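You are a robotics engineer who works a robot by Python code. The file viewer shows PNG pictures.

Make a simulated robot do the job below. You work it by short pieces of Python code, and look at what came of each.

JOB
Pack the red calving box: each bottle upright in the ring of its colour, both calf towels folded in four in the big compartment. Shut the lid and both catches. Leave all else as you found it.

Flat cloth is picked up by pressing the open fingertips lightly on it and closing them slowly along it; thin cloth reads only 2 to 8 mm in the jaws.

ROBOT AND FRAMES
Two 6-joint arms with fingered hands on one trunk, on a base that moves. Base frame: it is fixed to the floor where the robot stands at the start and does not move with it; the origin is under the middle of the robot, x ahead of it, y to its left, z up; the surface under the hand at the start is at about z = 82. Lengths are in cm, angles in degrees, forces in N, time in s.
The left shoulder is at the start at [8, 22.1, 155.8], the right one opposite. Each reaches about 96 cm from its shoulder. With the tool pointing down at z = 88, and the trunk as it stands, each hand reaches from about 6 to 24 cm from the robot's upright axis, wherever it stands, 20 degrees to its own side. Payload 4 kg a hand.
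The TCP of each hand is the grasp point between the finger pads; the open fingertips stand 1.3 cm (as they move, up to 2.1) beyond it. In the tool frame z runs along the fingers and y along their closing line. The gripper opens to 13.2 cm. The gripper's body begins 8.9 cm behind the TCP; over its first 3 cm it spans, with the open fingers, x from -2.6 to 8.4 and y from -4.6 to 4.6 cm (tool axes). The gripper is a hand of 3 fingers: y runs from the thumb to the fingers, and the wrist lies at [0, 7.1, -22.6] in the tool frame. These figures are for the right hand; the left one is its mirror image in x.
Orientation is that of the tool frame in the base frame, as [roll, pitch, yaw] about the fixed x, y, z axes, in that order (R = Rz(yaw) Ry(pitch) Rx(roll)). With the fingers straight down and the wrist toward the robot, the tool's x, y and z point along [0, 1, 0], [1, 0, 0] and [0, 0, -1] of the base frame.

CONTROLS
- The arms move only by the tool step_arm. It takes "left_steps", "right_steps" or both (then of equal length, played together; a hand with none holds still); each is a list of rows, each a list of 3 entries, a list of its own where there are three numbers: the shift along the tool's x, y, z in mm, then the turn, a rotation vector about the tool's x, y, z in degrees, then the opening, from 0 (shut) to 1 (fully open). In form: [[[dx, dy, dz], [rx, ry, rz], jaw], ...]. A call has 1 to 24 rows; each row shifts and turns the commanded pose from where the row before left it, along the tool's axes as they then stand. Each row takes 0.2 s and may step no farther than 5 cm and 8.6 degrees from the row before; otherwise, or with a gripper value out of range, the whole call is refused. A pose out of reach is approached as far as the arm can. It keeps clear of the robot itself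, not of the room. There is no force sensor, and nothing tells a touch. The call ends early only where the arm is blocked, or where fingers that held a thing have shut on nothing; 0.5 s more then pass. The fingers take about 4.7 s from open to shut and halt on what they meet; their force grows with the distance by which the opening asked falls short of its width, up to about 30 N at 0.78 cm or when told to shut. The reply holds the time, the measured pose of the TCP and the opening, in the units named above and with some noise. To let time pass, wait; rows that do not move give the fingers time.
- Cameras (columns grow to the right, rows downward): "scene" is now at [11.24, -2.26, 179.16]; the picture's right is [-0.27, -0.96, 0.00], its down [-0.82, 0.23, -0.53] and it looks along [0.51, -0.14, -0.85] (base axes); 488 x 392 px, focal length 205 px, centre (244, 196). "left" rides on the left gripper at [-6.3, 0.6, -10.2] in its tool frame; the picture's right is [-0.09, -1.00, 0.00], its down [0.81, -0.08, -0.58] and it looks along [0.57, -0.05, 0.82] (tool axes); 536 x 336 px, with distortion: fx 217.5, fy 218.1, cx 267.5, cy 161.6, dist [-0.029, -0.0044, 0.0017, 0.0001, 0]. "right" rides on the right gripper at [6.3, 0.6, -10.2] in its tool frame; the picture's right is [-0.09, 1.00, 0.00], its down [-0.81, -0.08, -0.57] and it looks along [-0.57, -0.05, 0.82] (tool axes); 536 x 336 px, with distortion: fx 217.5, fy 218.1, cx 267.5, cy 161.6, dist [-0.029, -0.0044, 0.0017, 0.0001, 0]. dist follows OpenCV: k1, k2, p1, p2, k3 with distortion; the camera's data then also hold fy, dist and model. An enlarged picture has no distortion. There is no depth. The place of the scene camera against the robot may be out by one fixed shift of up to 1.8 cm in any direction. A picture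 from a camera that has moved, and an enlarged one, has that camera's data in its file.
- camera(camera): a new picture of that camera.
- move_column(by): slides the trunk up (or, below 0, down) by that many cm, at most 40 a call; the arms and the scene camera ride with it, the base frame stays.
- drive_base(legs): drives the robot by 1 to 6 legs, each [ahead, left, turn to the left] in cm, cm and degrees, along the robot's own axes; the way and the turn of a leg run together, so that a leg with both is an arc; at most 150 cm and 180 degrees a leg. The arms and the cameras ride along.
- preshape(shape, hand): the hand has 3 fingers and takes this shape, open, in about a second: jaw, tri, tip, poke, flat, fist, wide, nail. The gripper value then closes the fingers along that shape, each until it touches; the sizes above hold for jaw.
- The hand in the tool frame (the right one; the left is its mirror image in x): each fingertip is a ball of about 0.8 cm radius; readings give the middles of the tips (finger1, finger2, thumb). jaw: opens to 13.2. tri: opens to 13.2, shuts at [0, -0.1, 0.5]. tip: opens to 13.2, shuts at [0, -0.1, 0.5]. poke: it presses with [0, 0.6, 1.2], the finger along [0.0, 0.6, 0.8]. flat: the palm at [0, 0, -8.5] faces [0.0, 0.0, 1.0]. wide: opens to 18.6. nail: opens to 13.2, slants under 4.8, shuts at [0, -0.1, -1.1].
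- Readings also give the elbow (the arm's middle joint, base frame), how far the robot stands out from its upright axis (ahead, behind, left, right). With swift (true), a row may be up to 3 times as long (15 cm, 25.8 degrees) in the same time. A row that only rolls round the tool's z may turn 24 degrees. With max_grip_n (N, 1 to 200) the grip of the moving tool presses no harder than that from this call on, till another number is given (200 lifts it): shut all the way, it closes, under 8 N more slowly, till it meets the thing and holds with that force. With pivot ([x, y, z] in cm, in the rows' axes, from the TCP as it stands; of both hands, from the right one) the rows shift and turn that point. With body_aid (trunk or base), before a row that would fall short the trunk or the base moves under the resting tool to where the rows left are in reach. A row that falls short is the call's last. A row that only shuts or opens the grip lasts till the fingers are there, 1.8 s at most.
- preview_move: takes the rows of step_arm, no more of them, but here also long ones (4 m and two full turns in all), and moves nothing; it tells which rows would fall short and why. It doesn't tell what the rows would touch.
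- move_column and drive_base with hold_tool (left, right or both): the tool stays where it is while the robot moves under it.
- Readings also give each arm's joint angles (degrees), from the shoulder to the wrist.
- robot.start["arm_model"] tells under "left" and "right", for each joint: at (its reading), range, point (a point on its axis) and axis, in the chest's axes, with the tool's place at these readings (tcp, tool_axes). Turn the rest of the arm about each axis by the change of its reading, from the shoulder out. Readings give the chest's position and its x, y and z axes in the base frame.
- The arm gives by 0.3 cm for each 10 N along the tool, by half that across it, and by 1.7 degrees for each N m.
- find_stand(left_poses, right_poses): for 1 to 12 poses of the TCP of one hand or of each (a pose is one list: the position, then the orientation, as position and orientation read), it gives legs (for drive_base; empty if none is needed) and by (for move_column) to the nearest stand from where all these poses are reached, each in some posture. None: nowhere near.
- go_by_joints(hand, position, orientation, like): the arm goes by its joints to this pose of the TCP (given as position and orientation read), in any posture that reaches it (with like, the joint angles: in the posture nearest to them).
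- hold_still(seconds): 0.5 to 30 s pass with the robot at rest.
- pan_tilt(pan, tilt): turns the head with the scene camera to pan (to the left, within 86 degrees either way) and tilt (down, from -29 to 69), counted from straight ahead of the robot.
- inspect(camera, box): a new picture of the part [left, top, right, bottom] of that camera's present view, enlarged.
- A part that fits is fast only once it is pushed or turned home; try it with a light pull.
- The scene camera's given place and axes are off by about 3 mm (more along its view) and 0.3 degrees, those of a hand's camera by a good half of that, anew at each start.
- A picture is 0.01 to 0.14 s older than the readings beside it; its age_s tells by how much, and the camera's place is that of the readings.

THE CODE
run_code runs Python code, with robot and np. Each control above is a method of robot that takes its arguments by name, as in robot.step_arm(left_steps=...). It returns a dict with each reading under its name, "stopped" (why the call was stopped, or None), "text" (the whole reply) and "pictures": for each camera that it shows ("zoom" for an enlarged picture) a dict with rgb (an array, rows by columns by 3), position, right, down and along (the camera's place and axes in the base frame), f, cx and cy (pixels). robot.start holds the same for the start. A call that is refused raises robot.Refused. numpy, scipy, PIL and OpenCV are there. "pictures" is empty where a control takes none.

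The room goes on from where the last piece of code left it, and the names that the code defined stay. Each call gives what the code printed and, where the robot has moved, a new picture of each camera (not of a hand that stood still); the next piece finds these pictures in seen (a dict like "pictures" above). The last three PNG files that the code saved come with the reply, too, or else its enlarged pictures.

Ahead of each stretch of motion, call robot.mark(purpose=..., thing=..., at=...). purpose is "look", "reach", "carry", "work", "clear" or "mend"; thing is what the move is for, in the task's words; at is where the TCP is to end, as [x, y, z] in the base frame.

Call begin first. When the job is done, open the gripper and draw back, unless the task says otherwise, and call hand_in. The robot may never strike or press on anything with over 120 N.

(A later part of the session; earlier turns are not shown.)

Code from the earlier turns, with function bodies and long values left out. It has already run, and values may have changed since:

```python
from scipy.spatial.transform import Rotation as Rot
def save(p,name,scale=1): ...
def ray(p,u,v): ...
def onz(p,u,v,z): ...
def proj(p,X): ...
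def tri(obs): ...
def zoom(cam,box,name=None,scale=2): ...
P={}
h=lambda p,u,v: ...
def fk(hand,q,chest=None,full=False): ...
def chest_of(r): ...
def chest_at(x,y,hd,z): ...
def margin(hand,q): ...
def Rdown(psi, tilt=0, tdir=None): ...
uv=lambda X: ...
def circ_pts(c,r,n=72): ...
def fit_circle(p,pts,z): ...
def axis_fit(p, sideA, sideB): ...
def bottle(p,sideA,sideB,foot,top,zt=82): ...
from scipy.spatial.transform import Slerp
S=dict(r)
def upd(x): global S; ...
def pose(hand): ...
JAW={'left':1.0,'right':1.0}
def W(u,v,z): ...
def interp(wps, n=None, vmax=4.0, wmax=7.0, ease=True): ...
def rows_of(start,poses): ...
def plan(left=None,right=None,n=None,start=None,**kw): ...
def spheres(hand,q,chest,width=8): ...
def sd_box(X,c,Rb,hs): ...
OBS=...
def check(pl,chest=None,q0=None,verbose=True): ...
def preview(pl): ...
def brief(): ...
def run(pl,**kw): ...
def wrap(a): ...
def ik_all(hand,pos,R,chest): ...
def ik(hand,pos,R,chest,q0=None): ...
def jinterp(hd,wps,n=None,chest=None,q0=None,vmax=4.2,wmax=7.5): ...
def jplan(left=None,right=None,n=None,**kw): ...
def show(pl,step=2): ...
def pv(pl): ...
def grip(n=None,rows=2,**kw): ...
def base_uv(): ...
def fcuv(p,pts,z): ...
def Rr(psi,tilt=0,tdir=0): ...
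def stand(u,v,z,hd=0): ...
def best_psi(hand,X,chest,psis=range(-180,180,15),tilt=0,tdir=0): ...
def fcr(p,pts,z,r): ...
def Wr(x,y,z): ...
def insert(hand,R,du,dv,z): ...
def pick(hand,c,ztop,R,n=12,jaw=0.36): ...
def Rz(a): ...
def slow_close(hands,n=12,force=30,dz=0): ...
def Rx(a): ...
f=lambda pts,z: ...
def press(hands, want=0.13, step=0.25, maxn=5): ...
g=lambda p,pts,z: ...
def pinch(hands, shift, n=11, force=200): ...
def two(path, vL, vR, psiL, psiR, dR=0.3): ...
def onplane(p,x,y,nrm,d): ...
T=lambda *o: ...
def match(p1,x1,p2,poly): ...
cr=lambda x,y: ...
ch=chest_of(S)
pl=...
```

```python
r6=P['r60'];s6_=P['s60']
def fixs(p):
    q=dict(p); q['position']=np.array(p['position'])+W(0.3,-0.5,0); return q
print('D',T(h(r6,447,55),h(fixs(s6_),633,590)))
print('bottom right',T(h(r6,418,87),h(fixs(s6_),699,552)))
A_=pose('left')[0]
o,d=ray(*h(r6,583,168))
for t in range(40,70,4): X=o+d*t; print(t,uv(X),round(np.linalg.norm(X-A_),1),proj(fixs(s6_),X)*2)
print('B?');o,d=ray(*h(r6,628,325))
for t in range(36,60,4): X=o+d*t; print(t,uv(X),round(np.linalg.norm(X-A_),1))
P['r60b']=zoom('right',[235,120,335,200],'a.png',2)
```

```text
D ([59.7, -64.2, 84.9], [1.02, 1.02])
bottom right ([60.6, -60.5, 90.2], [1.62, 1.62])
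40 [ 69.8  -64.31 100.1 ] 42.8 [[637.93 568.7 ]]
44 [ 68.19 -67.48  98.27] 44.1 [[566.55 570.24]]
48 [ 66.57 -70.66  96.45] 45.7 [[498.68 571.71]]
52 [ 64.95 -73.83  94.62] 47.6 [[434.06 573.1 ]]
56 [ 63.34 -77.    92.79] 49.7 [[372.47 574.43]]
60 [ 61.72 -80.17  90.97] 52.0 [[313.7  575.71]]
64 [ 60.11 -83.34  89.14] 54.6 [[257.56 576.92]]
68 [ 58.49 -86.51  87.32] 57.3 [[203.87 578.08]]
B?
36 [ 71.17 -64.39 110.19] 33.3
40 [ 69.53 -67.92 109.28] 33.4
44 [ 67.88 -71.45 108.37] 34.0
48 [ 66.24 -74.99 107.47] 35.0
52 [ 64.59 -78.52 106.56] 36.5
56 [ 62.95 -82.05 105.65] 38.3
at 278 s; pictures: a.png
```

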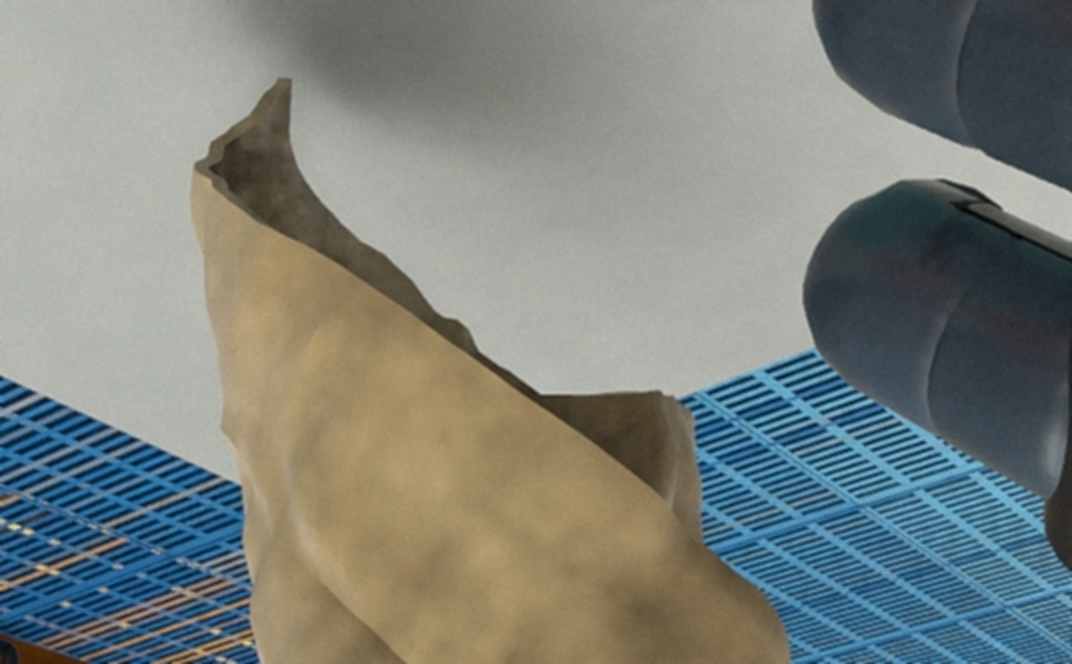

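```python
RD=Rr(155,52,65); gD=W(60.2,-63,89.5); pre=gD-RD[:,2]*11
pl=plan(right=[(W(72,-46,104),Rr(150,40,60),0.52),(pre,RD,0.55)],vmax=3.0); check(pl)
print(ik('right',gD,RD,chest_of(S))[0].round(), uv(pre))
if pv(pl):
    robot.mark(purpose='reach',thing='beige calf towel',at=gD.tolist())
    run(pl); brief()
    P['r61']=zoom('right',[150,60,390,300],'a.png',2)
    P['s61']=zoom('scene',[175,120,275,215],'b.png',2)
```

```text
right 10 rows ikerr 0.00 margin 11 jump 7 q [   3.    6.    0.   92.   29.  -41. -150.] {'table': (12.8, 'hand(6.3, 0.6, -10.2)', 9), 'box': (41.0, 'hand(6.3, 0.6, -10.2)', 3), 'lid': (39.7, 'hand(0, 0, -13)', 2)}
[  -7.   13.    0.   71.   25.  -25. -145.] [ 63.86 -55.14  96.27]
preview ok
right err [-0.07 -0.03  0.04] 0.4 deg
t 280.5 stopped None base [134.24, -51.34, -173.5] chest z 146.37
  left uvz [ 62.91 -70.   141.96] ori [-142.5, -27.0, 107.4] w 0.0 q [ -24.   43.    0.  125.  -29.  -90. -147.]
  right uvz [ 63.79 -55.17  96.31] ori [-179.8, 52.1, 71.5] w 7.12 q [   3.    5.    0.   93.   29.  -41. -149.]
at 281 s; pictures: scene, right, a.png, b.png
```

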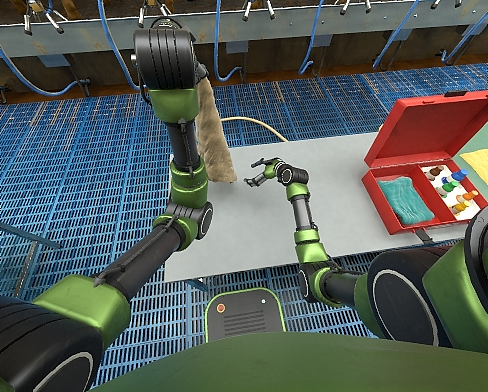

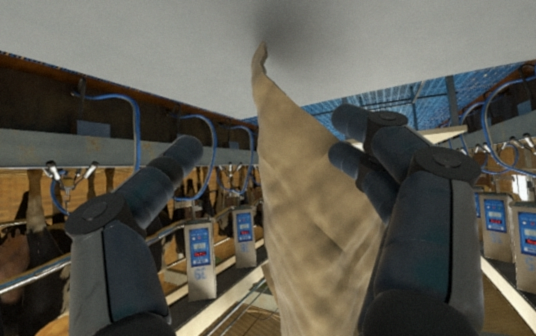

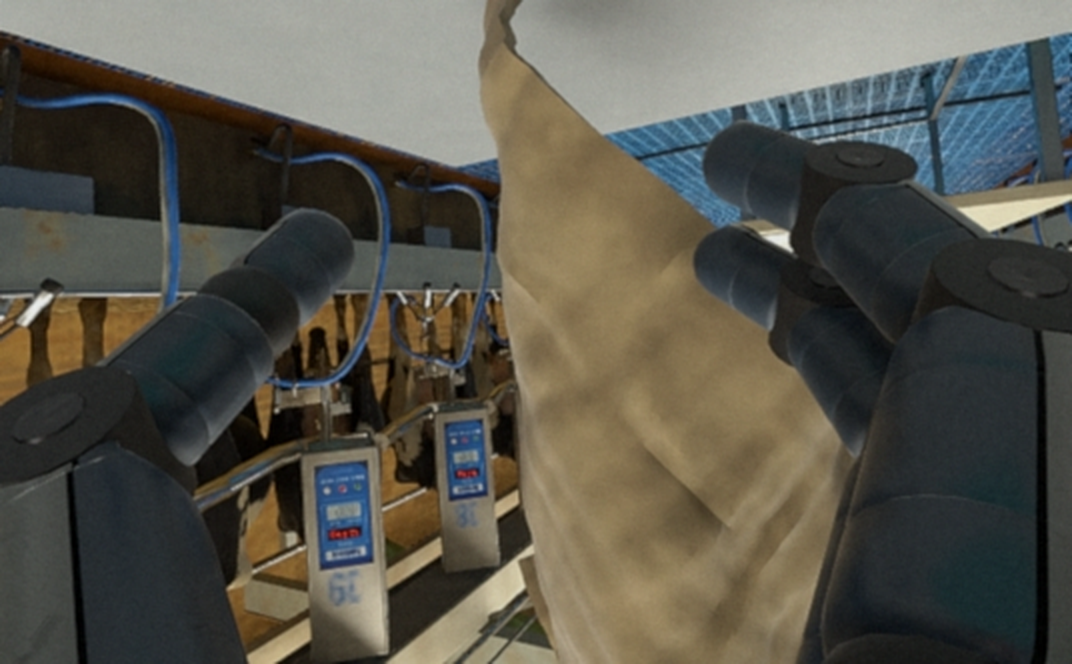

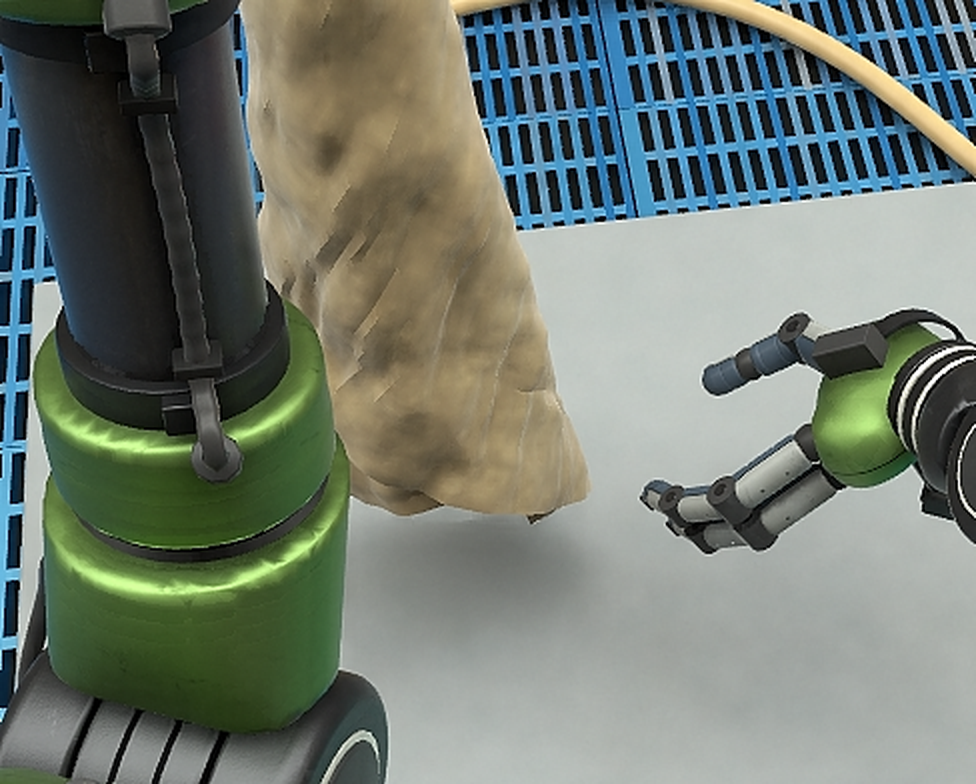

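```python
P['r61b']=zoom('right',[210,25,320,115],'a.png',2)
Rf=seen['right']
print('D',uv(tri([(Rf,263,41),h(P['r60b'],285,78)])[0]),tri([(Rf,263,41),h(P['r60b'],285,78)])[1])
print('fold',T(h(P['r61'],503,45),h(P['r60b'],198,167)))
print('with scene',uv(tri([(Rf,263,41),h(fixs(P['s61']),530,525)])[0]),T(h(P['r61'],503,45),h(fixs(P['s61']),591,497)))
```

```text
D [ 58.28 -65.26  83.75] [0.83, 0.83]
fold ([59.5, -60.8, 89.8], [1.12, 1.12])
with scene [ 59.29 -64.66  83.37] ([60.9, -60.9, 88.7], [0.67, 0.67])
at 281 s; pictures: a.png
```

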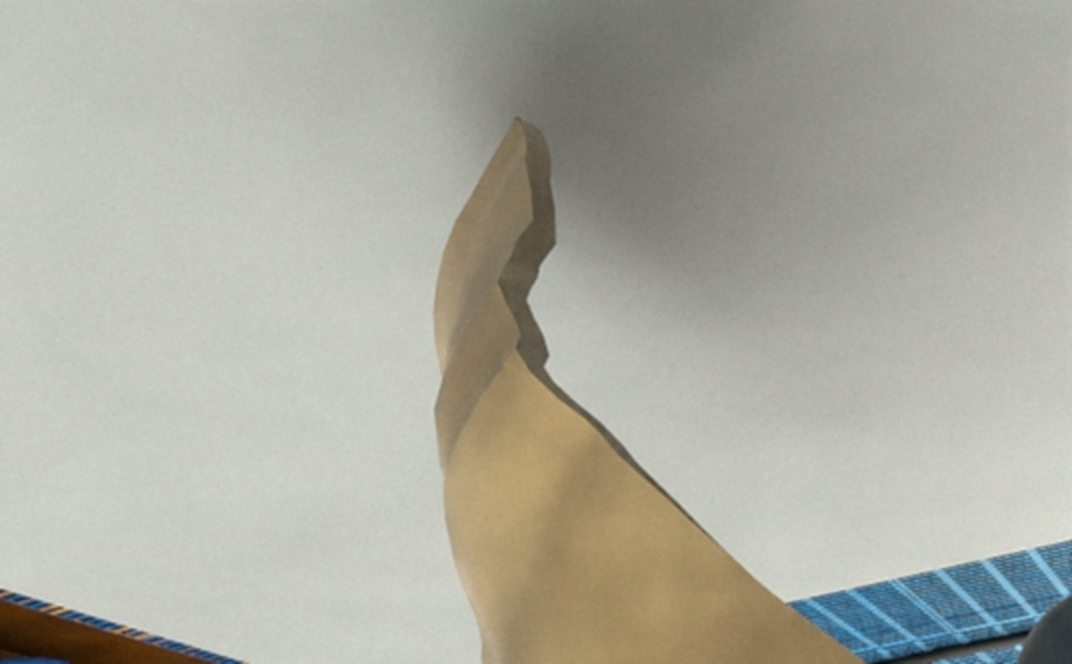

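```python
gD=W(60.0,-63.5,87.2)
pl=plan(right=[(gD-RD[:,2]*4+[0,0,-0.5],RD,0.5),(gD,RD,0.45)],vmax=2.5); check(pl); run(pl)
P['r62']=zoom('right',[150,60,390,260],'a.png',2)
grip(200,rows=2,right=0); print(S['right_fingertips'])
P['r63']=zoom('right',[150,60,390,260],'b.png',2)
```

```text
right 7 rows ikerr 0.00 margin 21 jump 5 q [  -8.   14.    0.   65.   29.  -20. -149.] {'table': (3.7, 'hand(6.3, 0.6, -10.2)', 6), 'box': (44.1, 'wrist', 0), 'lid': (42.6, 'wrist', 0)}
right err [ 0.07 -0.09  0.05] 0.2 deg
grip {'right': 0.0} None
[[1.2, 0.38, 0.56], [-1.22, 0.75, 0.66], [0.06, -0.63, 0.51]]
at 287 s; pictures: scene, right, a.png, b.png
```

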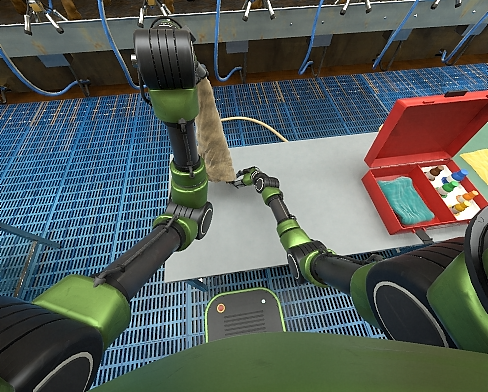

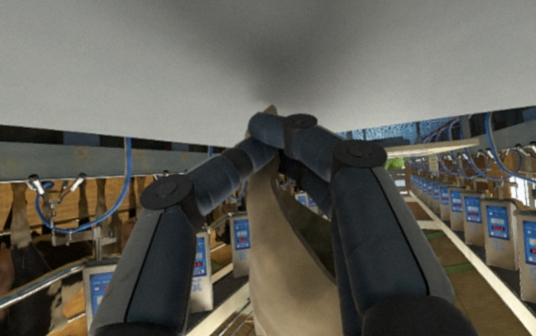

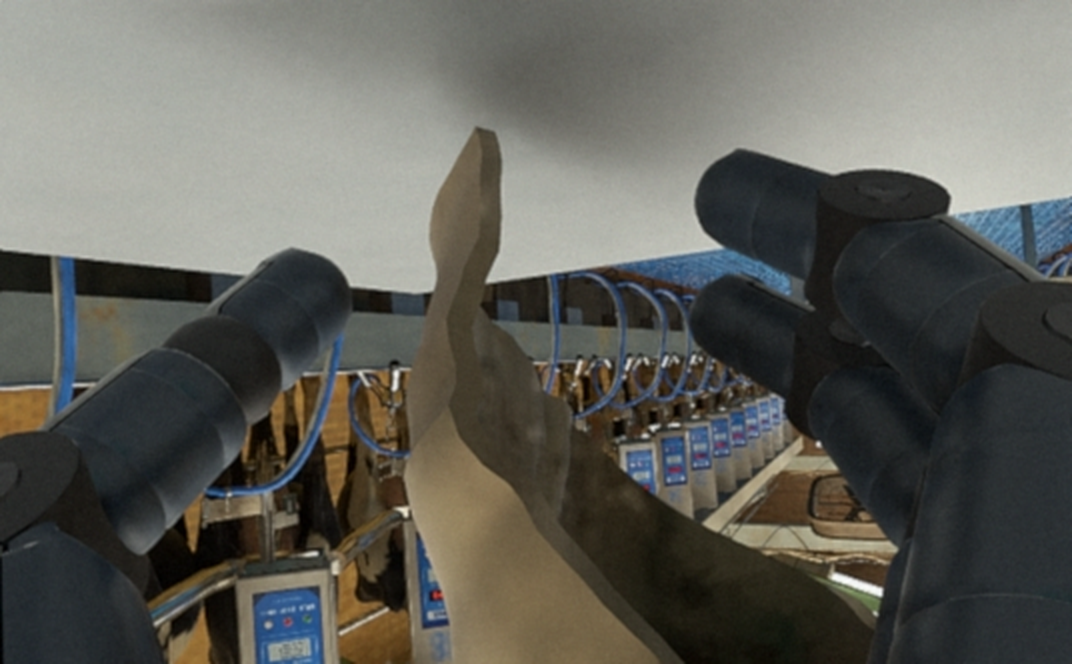

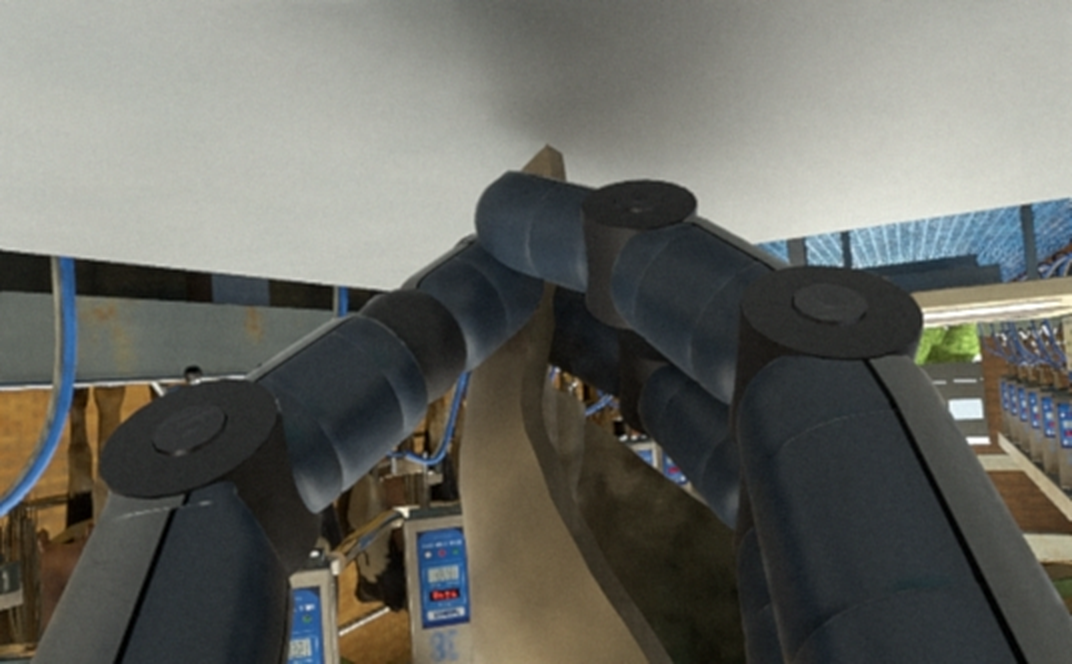

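```python
JAW['right']=0
def sl(R0,R1,t): return Slerp([0,1],Rot.from_matrix([R0,R1]))(t).as_matrix()
pL,RL0=pose('left');pR,RR0=pose('right'); RL1=Rr(-152,22,-15); RR1=Rr(152,28,35)
Lw=[];Rw=[]
for t in (0.25,0.5,0.75,1.0):
    th=np.radians(7+83*t); c=np.array([61.5+1.5*t,-66.7+11.7*t,114.6+3.4*t]); hl=26.3
    Lw.append((W(c[0]+1.4*(1-t),c[1]-hl*np.sin(th),c[2]+hl*np.cos(th)),sl(RL0,RL1,t),0)); Rw.append((W(c[0]-1.4*(1-t),c[1]+hl*np.sin(th),c[2]-hl*np.cos(th)),sl(RR0,RR1,t),0))
pl=plan(left=Lw,right=Rw,vmax=3.0); check(pl)
print(max(np.linalg.norm(a[0]-b[0]) for a,b in zip(pl['left'][1],pl['right'][1])))
if pv(pl):
    robot.mark(purpose='work',thing='beige calf towel',at=Rw[-1][0].tolist())
    run(pl); brief()
    P['s64']=zoom('scene',[150,100,310,230],'a.png',2)
```

```text
left 18 rows ikerr 0.00 margin 20 jump 2 q [ -11.   23.    0.  117.  -23.  -86. -145.] {'table': (23.9, 'elbow', 17), 'box': (79.8, 'elbow', 0), 'lid': (75.9, 'hand(0, 2.4, -4.5)', 0)}
right 18 rows ikerr 0.00 margin 11 jump 4 q [  23.   25.    0.  111.   13.  -81. -161.] {'table': (4.5, 'hand(6.3, 0.6, -10.2)', 0), 'box': (33.2, 'hand(6.3, 0.6, -10.2)', 11), 'lid': (23.7, 'hand(6.3, 0.6, -10.2)', 17)}
54.63997083840003
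preview ok
left err [0.14 0.08 0.04] 0.3 deg
right err [-0.07 -0.04  0.03] 0.3 deg
t 291.2 stopped None base [134.24, -51.34, -173.5] chest z 146.37
  left uvz [ 63.14 -81.22 118.04] ori [-163.7, -14.6, 122.8] w 0.0 q [ -11.   23.    0.  118.  -24.  -86. -145.]
  right uvz [ 62.93 -28.74 118.03] ori [-166.7, 24.7, 71.7] w 0.0 q [  23.   25.    0.  112.   13.  -81. -161.]
at 292 s; pictures: scene, right, left, a.png
```

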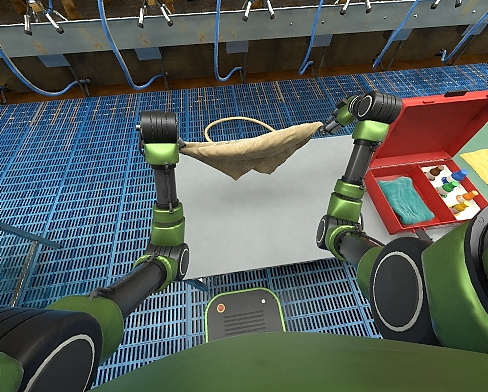

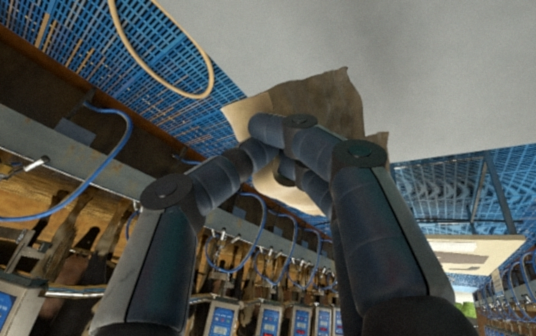

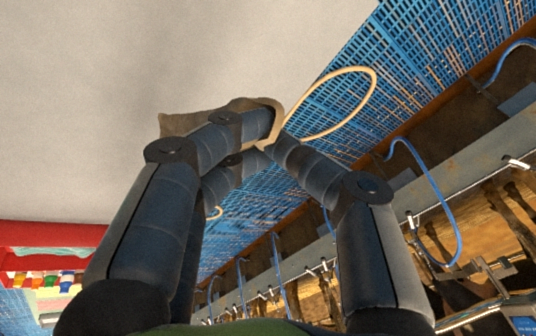

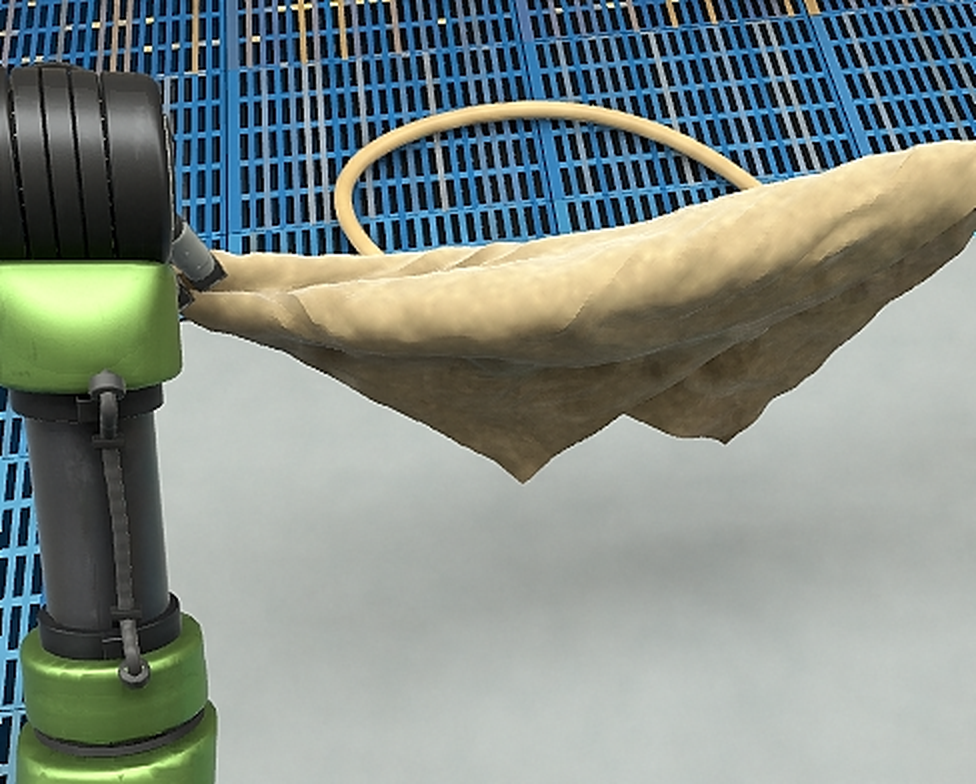

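```python
path=[(66,110.5,0.15),(79,97.5,0.55),(93,85.8,1.0)]
RL2=Rr(-145,8,-15); RR2=Rr(140,8,35)
pl=plan(left=[(W(u,-81.3,z),sl(RL1,RL2,t),0) for u,z,t in path],right=[(W(u,-28.7,z),sl(RR1,RR2,t),0) for u,z,t in path],vmax=3.0); check(pl)
if pv(pl):
    run(pl); brief()
    P['s65']=zoom('scene',[170,170,340,290],'a.png',2)
```

```text
left 16 rows ikerr 0.00 margin 25 jump 4 q [ -31.  -27.    0.  117.  -41.  -69. -104.] {'table': (5.2, 'hand(0, 2.4, -4.5)', 15), 'box': (77.8, 'wrist', 15), 'lid': (79.9, 'wrist', 3)}
right 16 rows ikerr 0.00 margin -1 jump 4 q [  35.  -24.    0.  116.    3.  -49. -173.] {'table': (5.4, 'hand(0, 2.4, -4.5)', 15), 'box': (25.0, 'hand(6.3, 0.6, -10.2)', 15), 'lid': (23.7, 'hand(6.3, 0.6, -10.2)', 0)}
["right hand would fall short: row 16 (row 16: the arm would meet the robot's body; short by 0.6 cm and 0.0 degrees; the last pose is in reach with the trunk moved by -10.0 cm; with body_aid the robot looks for a place from which the rows are in reach)"]
at 293 s; pictures: scene
```

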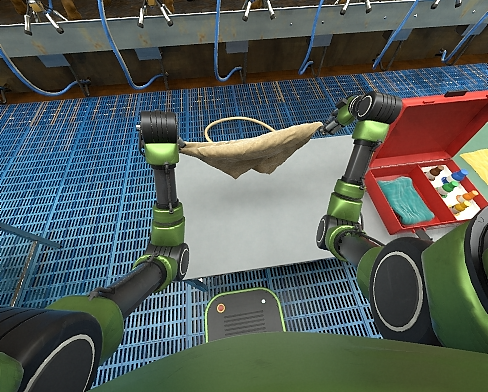

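```python
path=[(63,110.5,0.15),(75.5,97.5,0.55),(89,85.8,1.0)]
RR2=Rr(120,8,35)
pl=plan(left=[(W(u,-83,z),sl(RL1,RL2,t),0) for u,z,t in path],right=[(W(u,-30.4,z),sl(RR1,RR2,t),0) for u,z,t in path],vmax=3.0); check(pl)
if pv(pl):
    run(pl); brief()
    P['s65']=zoom('scene',[170,170,340,290],'a.png',2)
```

```text
left 16 rows ikerr 0.00 margin 28 jump 4 q [ -22.  -23.    0.  114.  -38.  -65. -112.] {'table': (5.2, 'hand(0, 2.4, -4.5)', 15), 'box': (79.3, 'wrist', 15), 'lid': (80.7, 'wrist', 4)}
right 16 rows ikerr 0.00 margin 12 jump 4 q [  21.  -18.    0.  112.  -21.  -60. -134.] {'table': (5.5, 'hand(0, 2.4, -4.5)', 15), 'box': (28.3, 'hand(6.3, 0.6, -10.2)', 15), 'lid': (24.1, 'hand(6.3, 0.6, -10.2)', 0)}
preview ok
left err [-0.06 -0.11 -0.02] 0.6 deg
right err [-0.13  0.06 -0.01] 0.3 deg
t 297.2 stopped None base [134.24, -51.34, -173.5] chest z 146.37
  left uvz [ 88.94 -83.11  85.78] ori [-175.1, -6.5, 131.1] w 0.0 q [ -22.  -23.    0.  115.  -37.  -64. -113.]
  right uvz [ 88.87 -30.34  85.79] ori [179.5, 8.0, 36.9] w 0.0 q [  22.  -18.    0.  112.  -21.  -59. -134.]
at 297 s; pictures: scene, right, left, a.png
```

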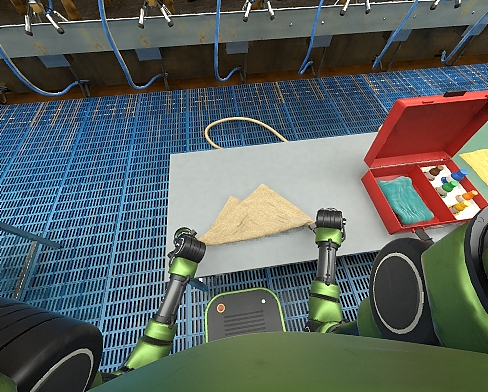

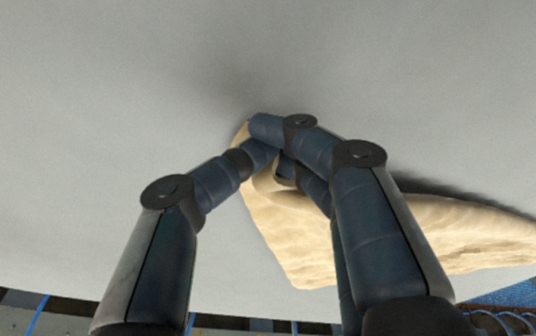

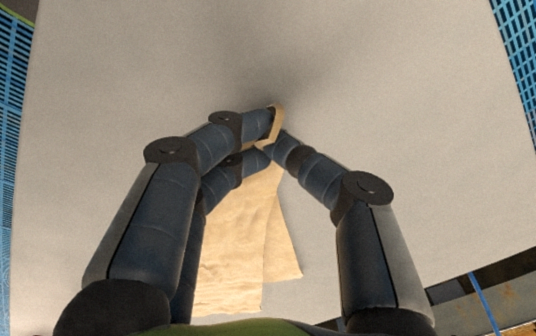

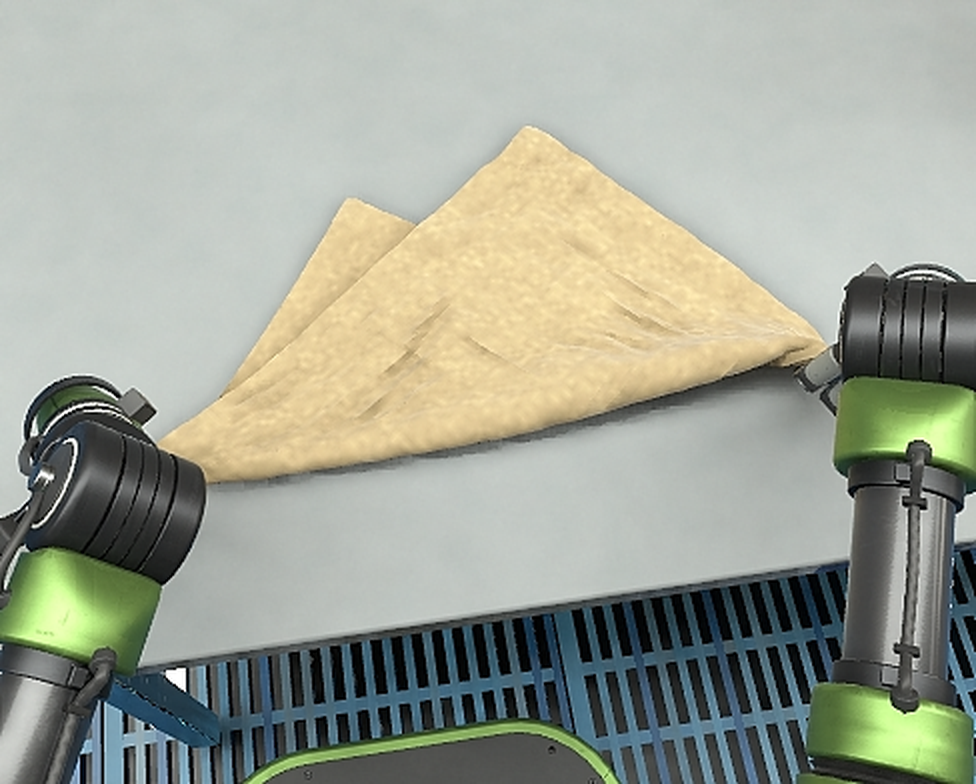

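```python
brief()
a=P['s65']
print(f([(527,126),(415,225),(220,398),(700,250),(350,198)],82.55))
```

```text
t 297.2 stopped None base [134.24, -51.34, -173.5] chest z 146.37
  left uvz [ 88.94 -83.11  85.78] ori [-175.1, -6.5, 131.1] w 0.0 q [ -22.  -23.    0.  115.  -37.  -64. -113.]
  right uvz [ 88.87 -30.34  85.79] ori [179.5, 8.0, 36.9] w 0.0 q [  22.  -18.    0.  112.  -21.  -59. -134.]
[[61.4, -48.9], [69.9, -60.1], [82.9, -77.3], [75.7, -37.0], [66.5, -65.3]]
at 297 s; pictures: none, as the robot has not moved
```

```python
x=robot.camera(camera='scene'); p=x['pictures']['scene']; save(p,'sc',2)
a=zoom('scene',[110,70,370,280],'z1',2); P['s66']=a
print(a['rgb'].shape)
x=robot.camera(camera='right'); save(x['pictures']['right'],'rh',2)
```

```text
Traceback (most recent call last):
  File "code111", line 2, in <module>
    x=robot.camera(camera='scene'); p=x['pictures']['scene']; save(p,'sc',2)
                                                              ~~~~^^^^^^^^^^
  File "code2", line 7, in save
    im.save(name)
    ~~~~~~~^^^^^^
ValueError: unknown file extension:
at 297 s; pictures: none, as the robot has not moved
```

```python
x=robot.camera(camera='scene'); p=x['pictures']['scene']; save(p,'sc.png',2)
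a=zoom('scene',[110,70,370,280],'z1.png',2); P['s66']=a
print(a['rgb'].shape)
x=robot.camera(camera='right'); save(x['pictures']['right'],'rh.png',2)
```

```text
(392, 488, 3)
at 297 s; pictures: sc.png, z1.png, rh.png
```

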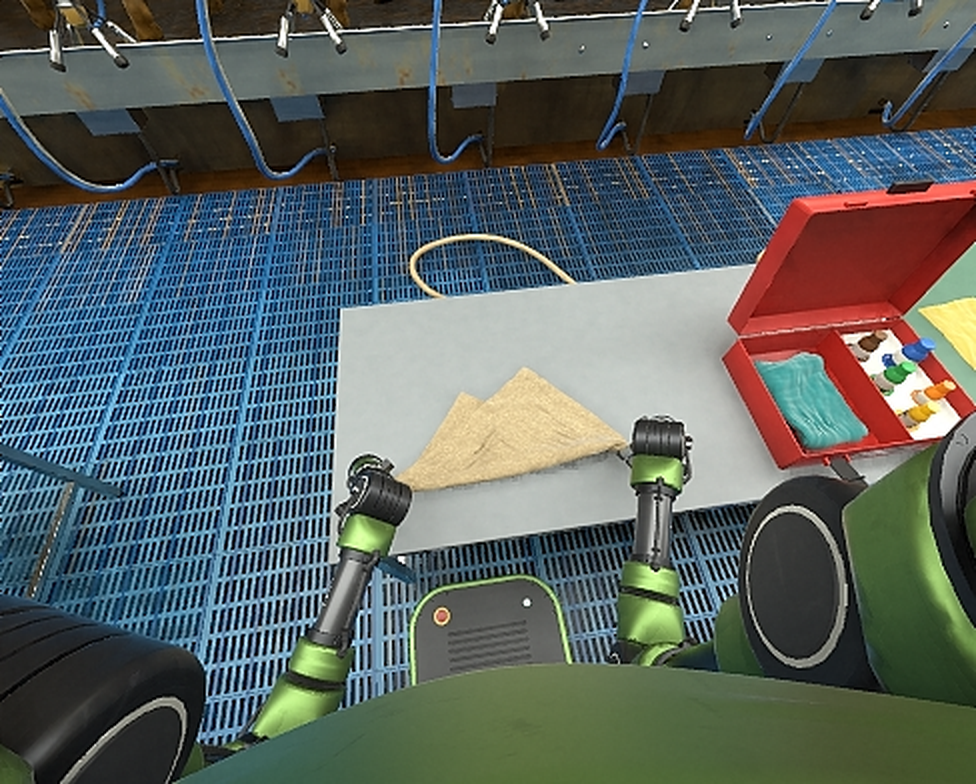

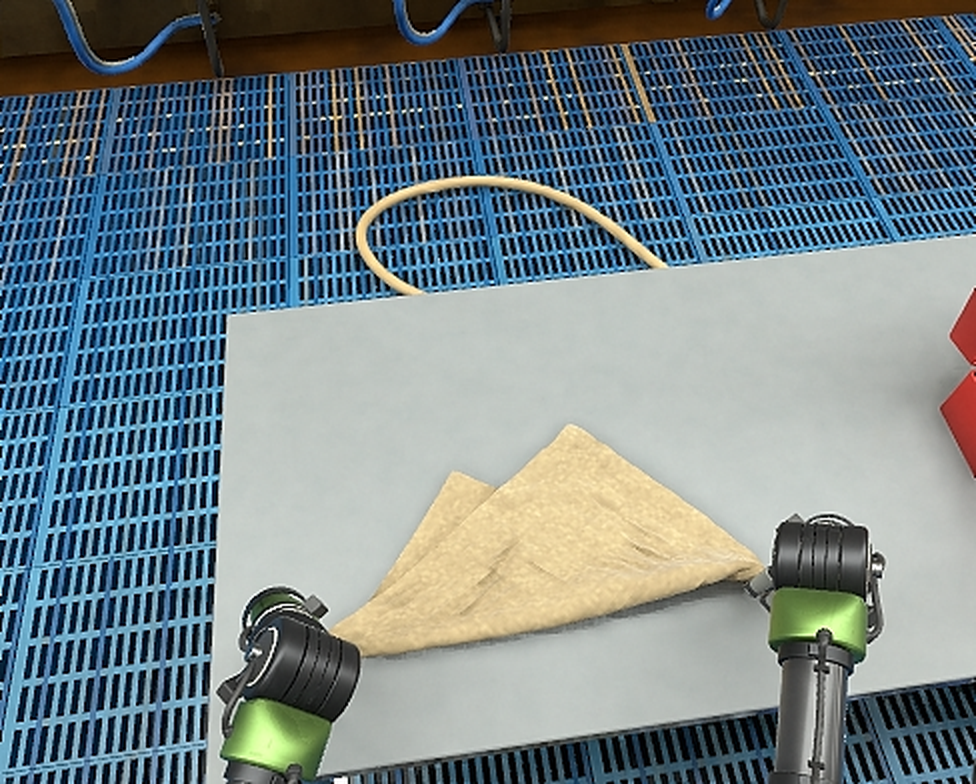

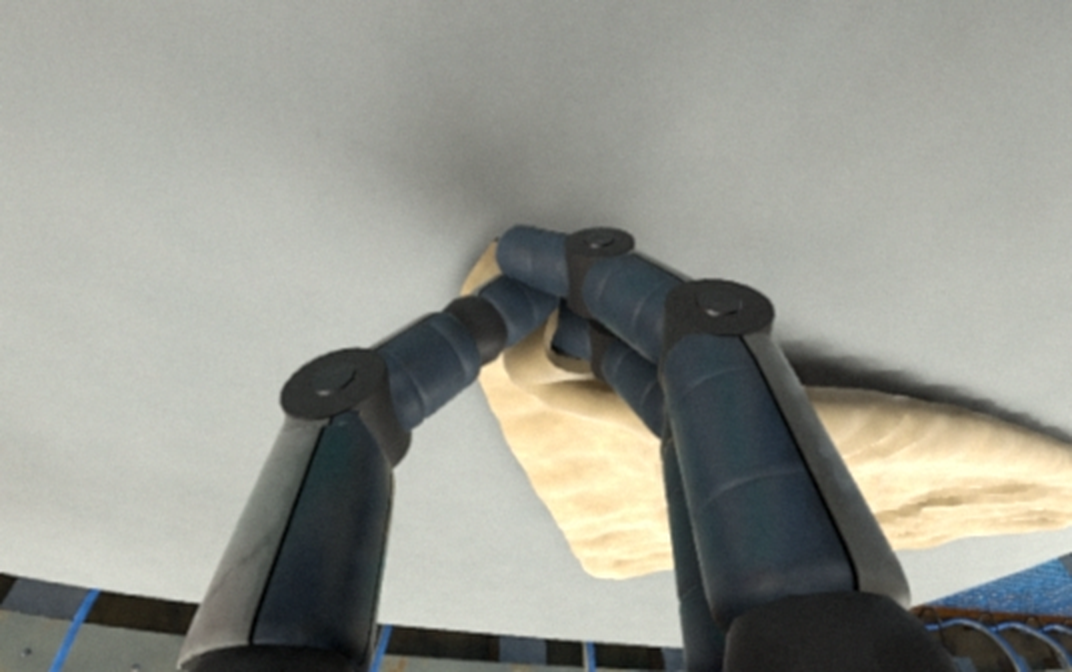

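```python
print(f([(570,424),(497,487),(530,452),(453,472),(700,520),(400,600)],82.55))
a=zoom('scene',[215,170,305,242],'z1.png',2); P['s67']=a
x=robot.camera(camera='left'); save(x['pictures']['left'],'lh.png',2)
print(OBS)
```

```text
[[61.4, -48.9], [69.7, -60.1], [65.0, -55.0], [66.6, -65.5], [78.1, -35.3], [83.3, -73.7]]
{'table': (array([ 69.93, -12.43,  80.5 ]), array([[ 0.99, -0.12,  0.  ],
       [ 0.12,  0.99,  0.  ],
       [ 0.  ,  0.  ,  1.  ]]), array([33.7, 74.6,  2. ])), 'box': (array([77.51, 34.48, 86.2 ]), array([[ 0.99, -0.12,  0.  ],
       [ 0.12,  0.99,  0.  ],
       [ 0.  ,  0.  ,  1.  ]]), array([15.3, 22. ,  4. ])), 'lid': (array([ 57.43,  32.22, 104.6 ]), array([[ 0.98, -0.12, -0.14],
       [ 0.12,  0.99, -0.02],
       [ 0.14,  0.  ,  0.99]]), array([ 3. , 22. , 15.3]))}
at 297 s; pictures: z1.png, lh.png
```

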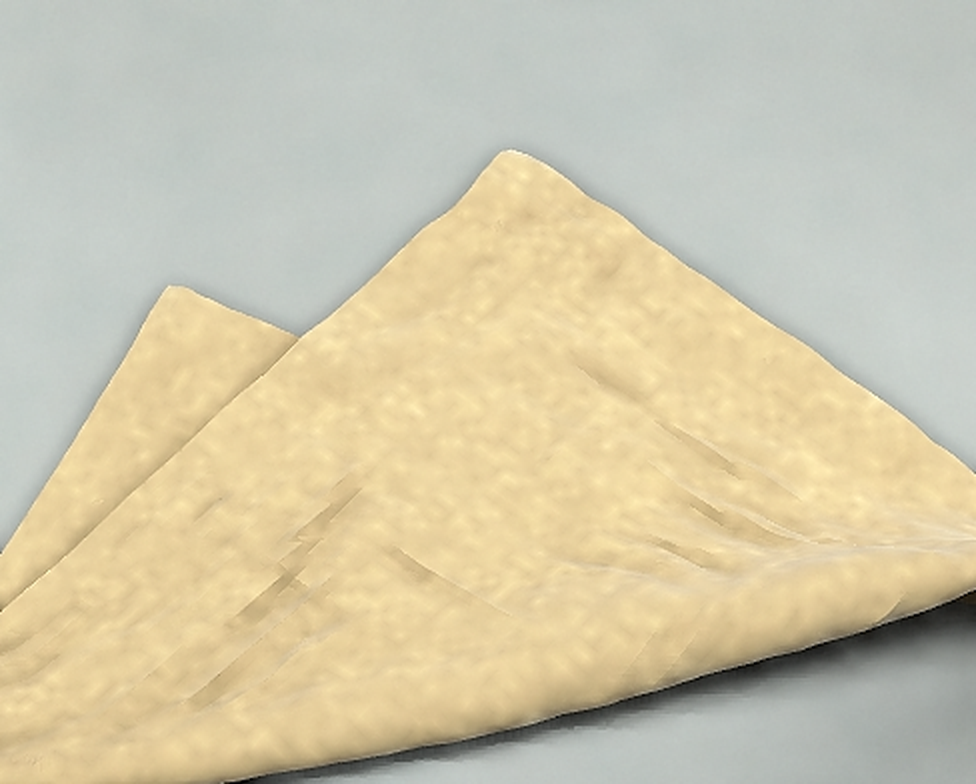

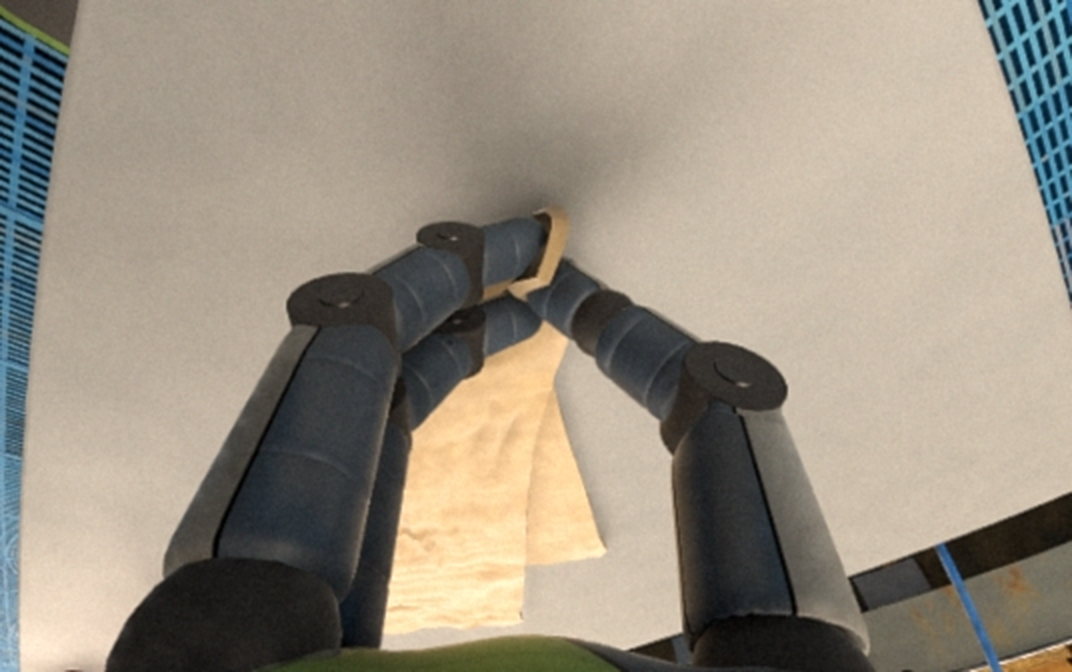

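```python
Cc=np.array([61.4,-48.9]); hd_=np.array([0.6,-0.8]); nn=np.array([0.8,0.6])
tc=Cc+5.2*hd_+1.2*nn; print(tc)
pl=plan(right=[(W(88.5,-29.8,90.5),Rr(121,6,35),0.4),(W(78,-40,92.5),Rr(124,3,35),0.48),(W(tc[0],tc[1],88.0),Rr(127),0.48)])
check(pl); pv(pl)
for z in (83.55,): 
    q,e=ik('right',W(tc[0]+1.4,tc[1]-1.9,z),Rr(127),chest_of(S)); print(q.round(0),e,margin('right',q))
```

```text
[ 65.48 -52.34]
right 11 rows ikerr 0.00 margin 29 jump 10 q [ -15.   22.    0.   70.  -38.  -78. -109.] {'table': (7.7, 'hand(0, 3.984, -4.5)', 10), 'box': (28.4, 'hand(6.3, 0.6, -10.2)', 0), 'lid': (35.1, 'hand(0, -3.7422188264164338, -4.5)', 1)}
preview ok
[ -18.   21.    0.   63.  -39.  -74. -102.] 0 41.45331214133472
at 297 s; pictures: scene
```

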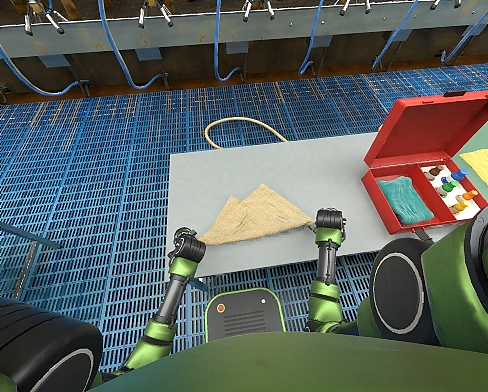

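```python
robot.mark(purpose='clear',thing='beige calf towel',at=W(88.5,-29.8,90.5).round(1).tolist())
grip(rows=1,right=0.28)
robot.mark(purpose='reach',thing='beige calf towel',at=W(tc[0],tc[1],83.6).round(1).tolist())
pl=plan(right=[(W(88.5,-29.8,90.5),Rr(121,6,35),0.4),(W(78,-40,92.5),Rr(124,3,35),0.48),(W(tc[0],tc[1],88.0),Rr(127),0.48)])
run(pl); brief()
x=robot.camera(camera='right'); P['r70']=x['pictures']['right']; save(P['r70'],'rh.png',2)
a=zoom('scene',[170,130,340,267],'z1.png',2); P['s70']=a
```

```text
grip {'right': 3.86} None
right err [-0.01  0.04  0.  ] 0.3 deg
t 301.2 stopped None base [134.24, -51.34, -173.5] chest z 146.37
  left uvz [ 88.93 -83.14  85.77] ori [-175.1, -6.5, 131.1] w 0.0 q [ -22.  -23.    0.  115.  -37.  -64. -112.]
  right uvz [ 65.47 -52.3   88.  ] ori [-180.0, -0.2, 43.5] w 6.29 q [ -16.   21.    0.   72.  -38.  -79. -109.]
at 301 s; pictures: scene, right, rh.png, z1.png
```

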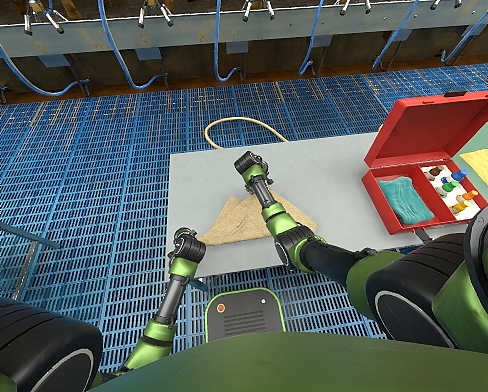

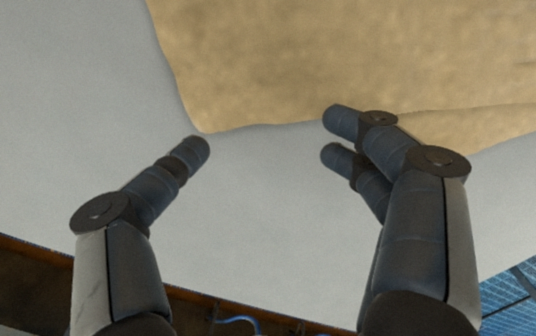

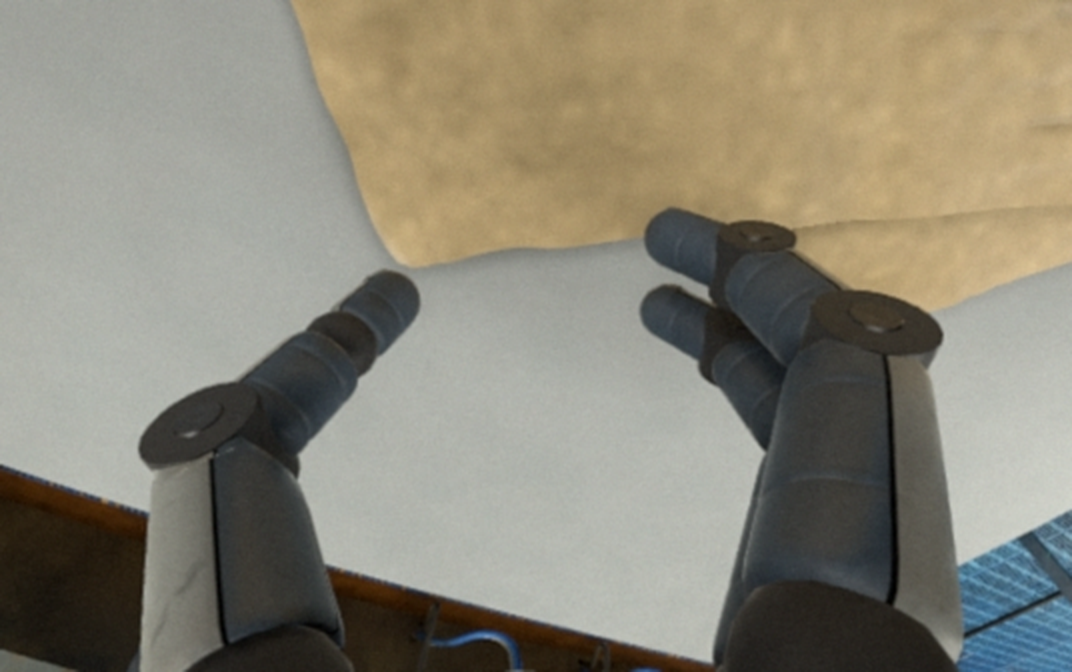

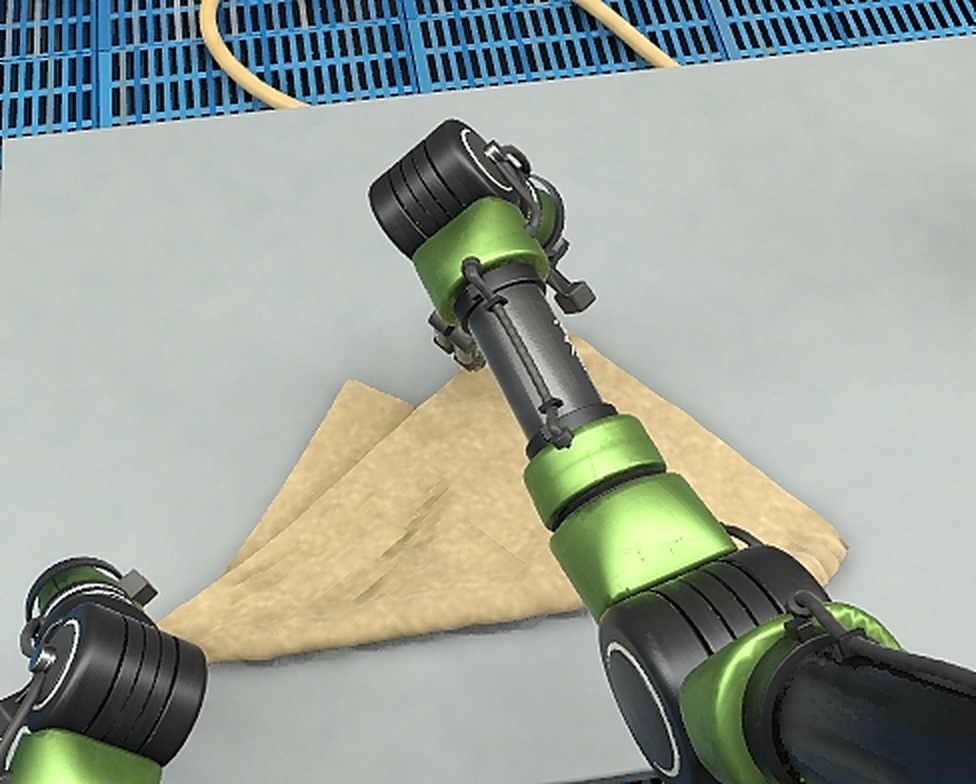

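```python
p=P['r70']
print(g(p,[(203,133),(262,124),(320,120),(400,113),(178,85),(160,40)],82.5))
print(S['right_fingertips'])
pp,RR=pose('right')
for t_ in ([1.2,3.97,0.5],[-1.2,3.97,0.5],[0,-4.0,0.4]): print(uv(pp+RR@np.array(t_)))
```

```text
[[61.1, -48.8], [64.3, -52.5], [67.0, -56.1], [70.7, -61.0], [63.8, -45.8], [66.0, -43.8]]
[[1.17, 3.91, 0.51], [-1.22, 3.9, 0.46], [0.04, -4.13, 0.39]]
[ 68.81 -54.75  87.5 ]
[ 66.88 -56.19  87.5 ]
[ 63.07 -49.09  87.6 ]
at 301 s; pictures: none, as the robot has not moved
```

```python
pl=plan(right=[(W(65.45,-52.25,83.6),Rr(127.5),0.48)],vmax=2.0); run(pl)
CMD={'right':83.6}
print(S['right_position'],S['right_width'])
x=robot.camera(camera='right'); P['r71']=x['pictures']['right']
```

```text
right err [-0.1  -0.05  0.13] 0.3 deg
[71.01, -44.32, 83.73] 6.29
at 302 s; pictures: scene, right
```

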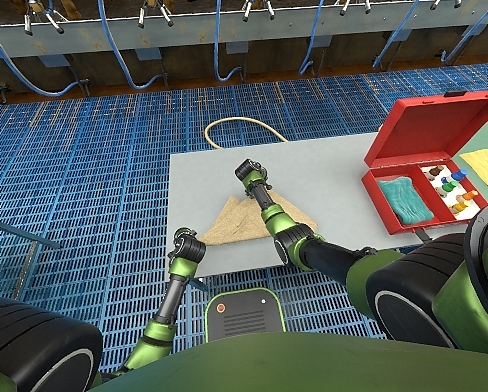

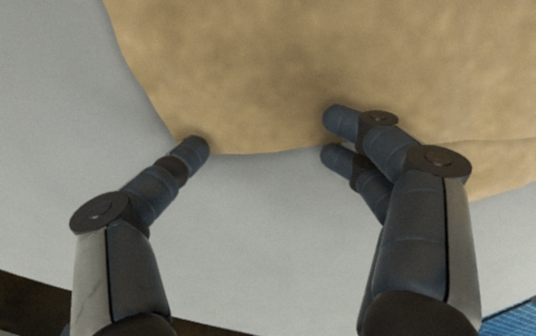

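```python
pinch(['right'],2.4)
x=robot.camera(camera='right'); P['r72']=x['pictures']['right']; save(P['r72'],'rh.png',2)
brief()
```

```text
pinch None
   right 0.0 [[1.23, 1.39, 0.68], [-1.19, 0.84, 0.79], [0.02, -1.06, 0.5]] [ 66.81 -54.23  83.83]
t 305.4 stopped None base [134.25, -51.34, -173.5] chest z 146.37
  left uvz [ 88.93 -83.16  85.77] ori [-175.1, -6.5, 131.1] w 0.0 q [ -22.  -23.    0.  115.  -37.  -64. -112.]
  right uvz [ 66.81 -54.23  83.83] ori [-179.7, 0.2, 44.0] w 0.0 q [ -18.   20.    0.   66.  -39.  -74. -102.]
at 305 s; pictures: scene, right, rh.png
```

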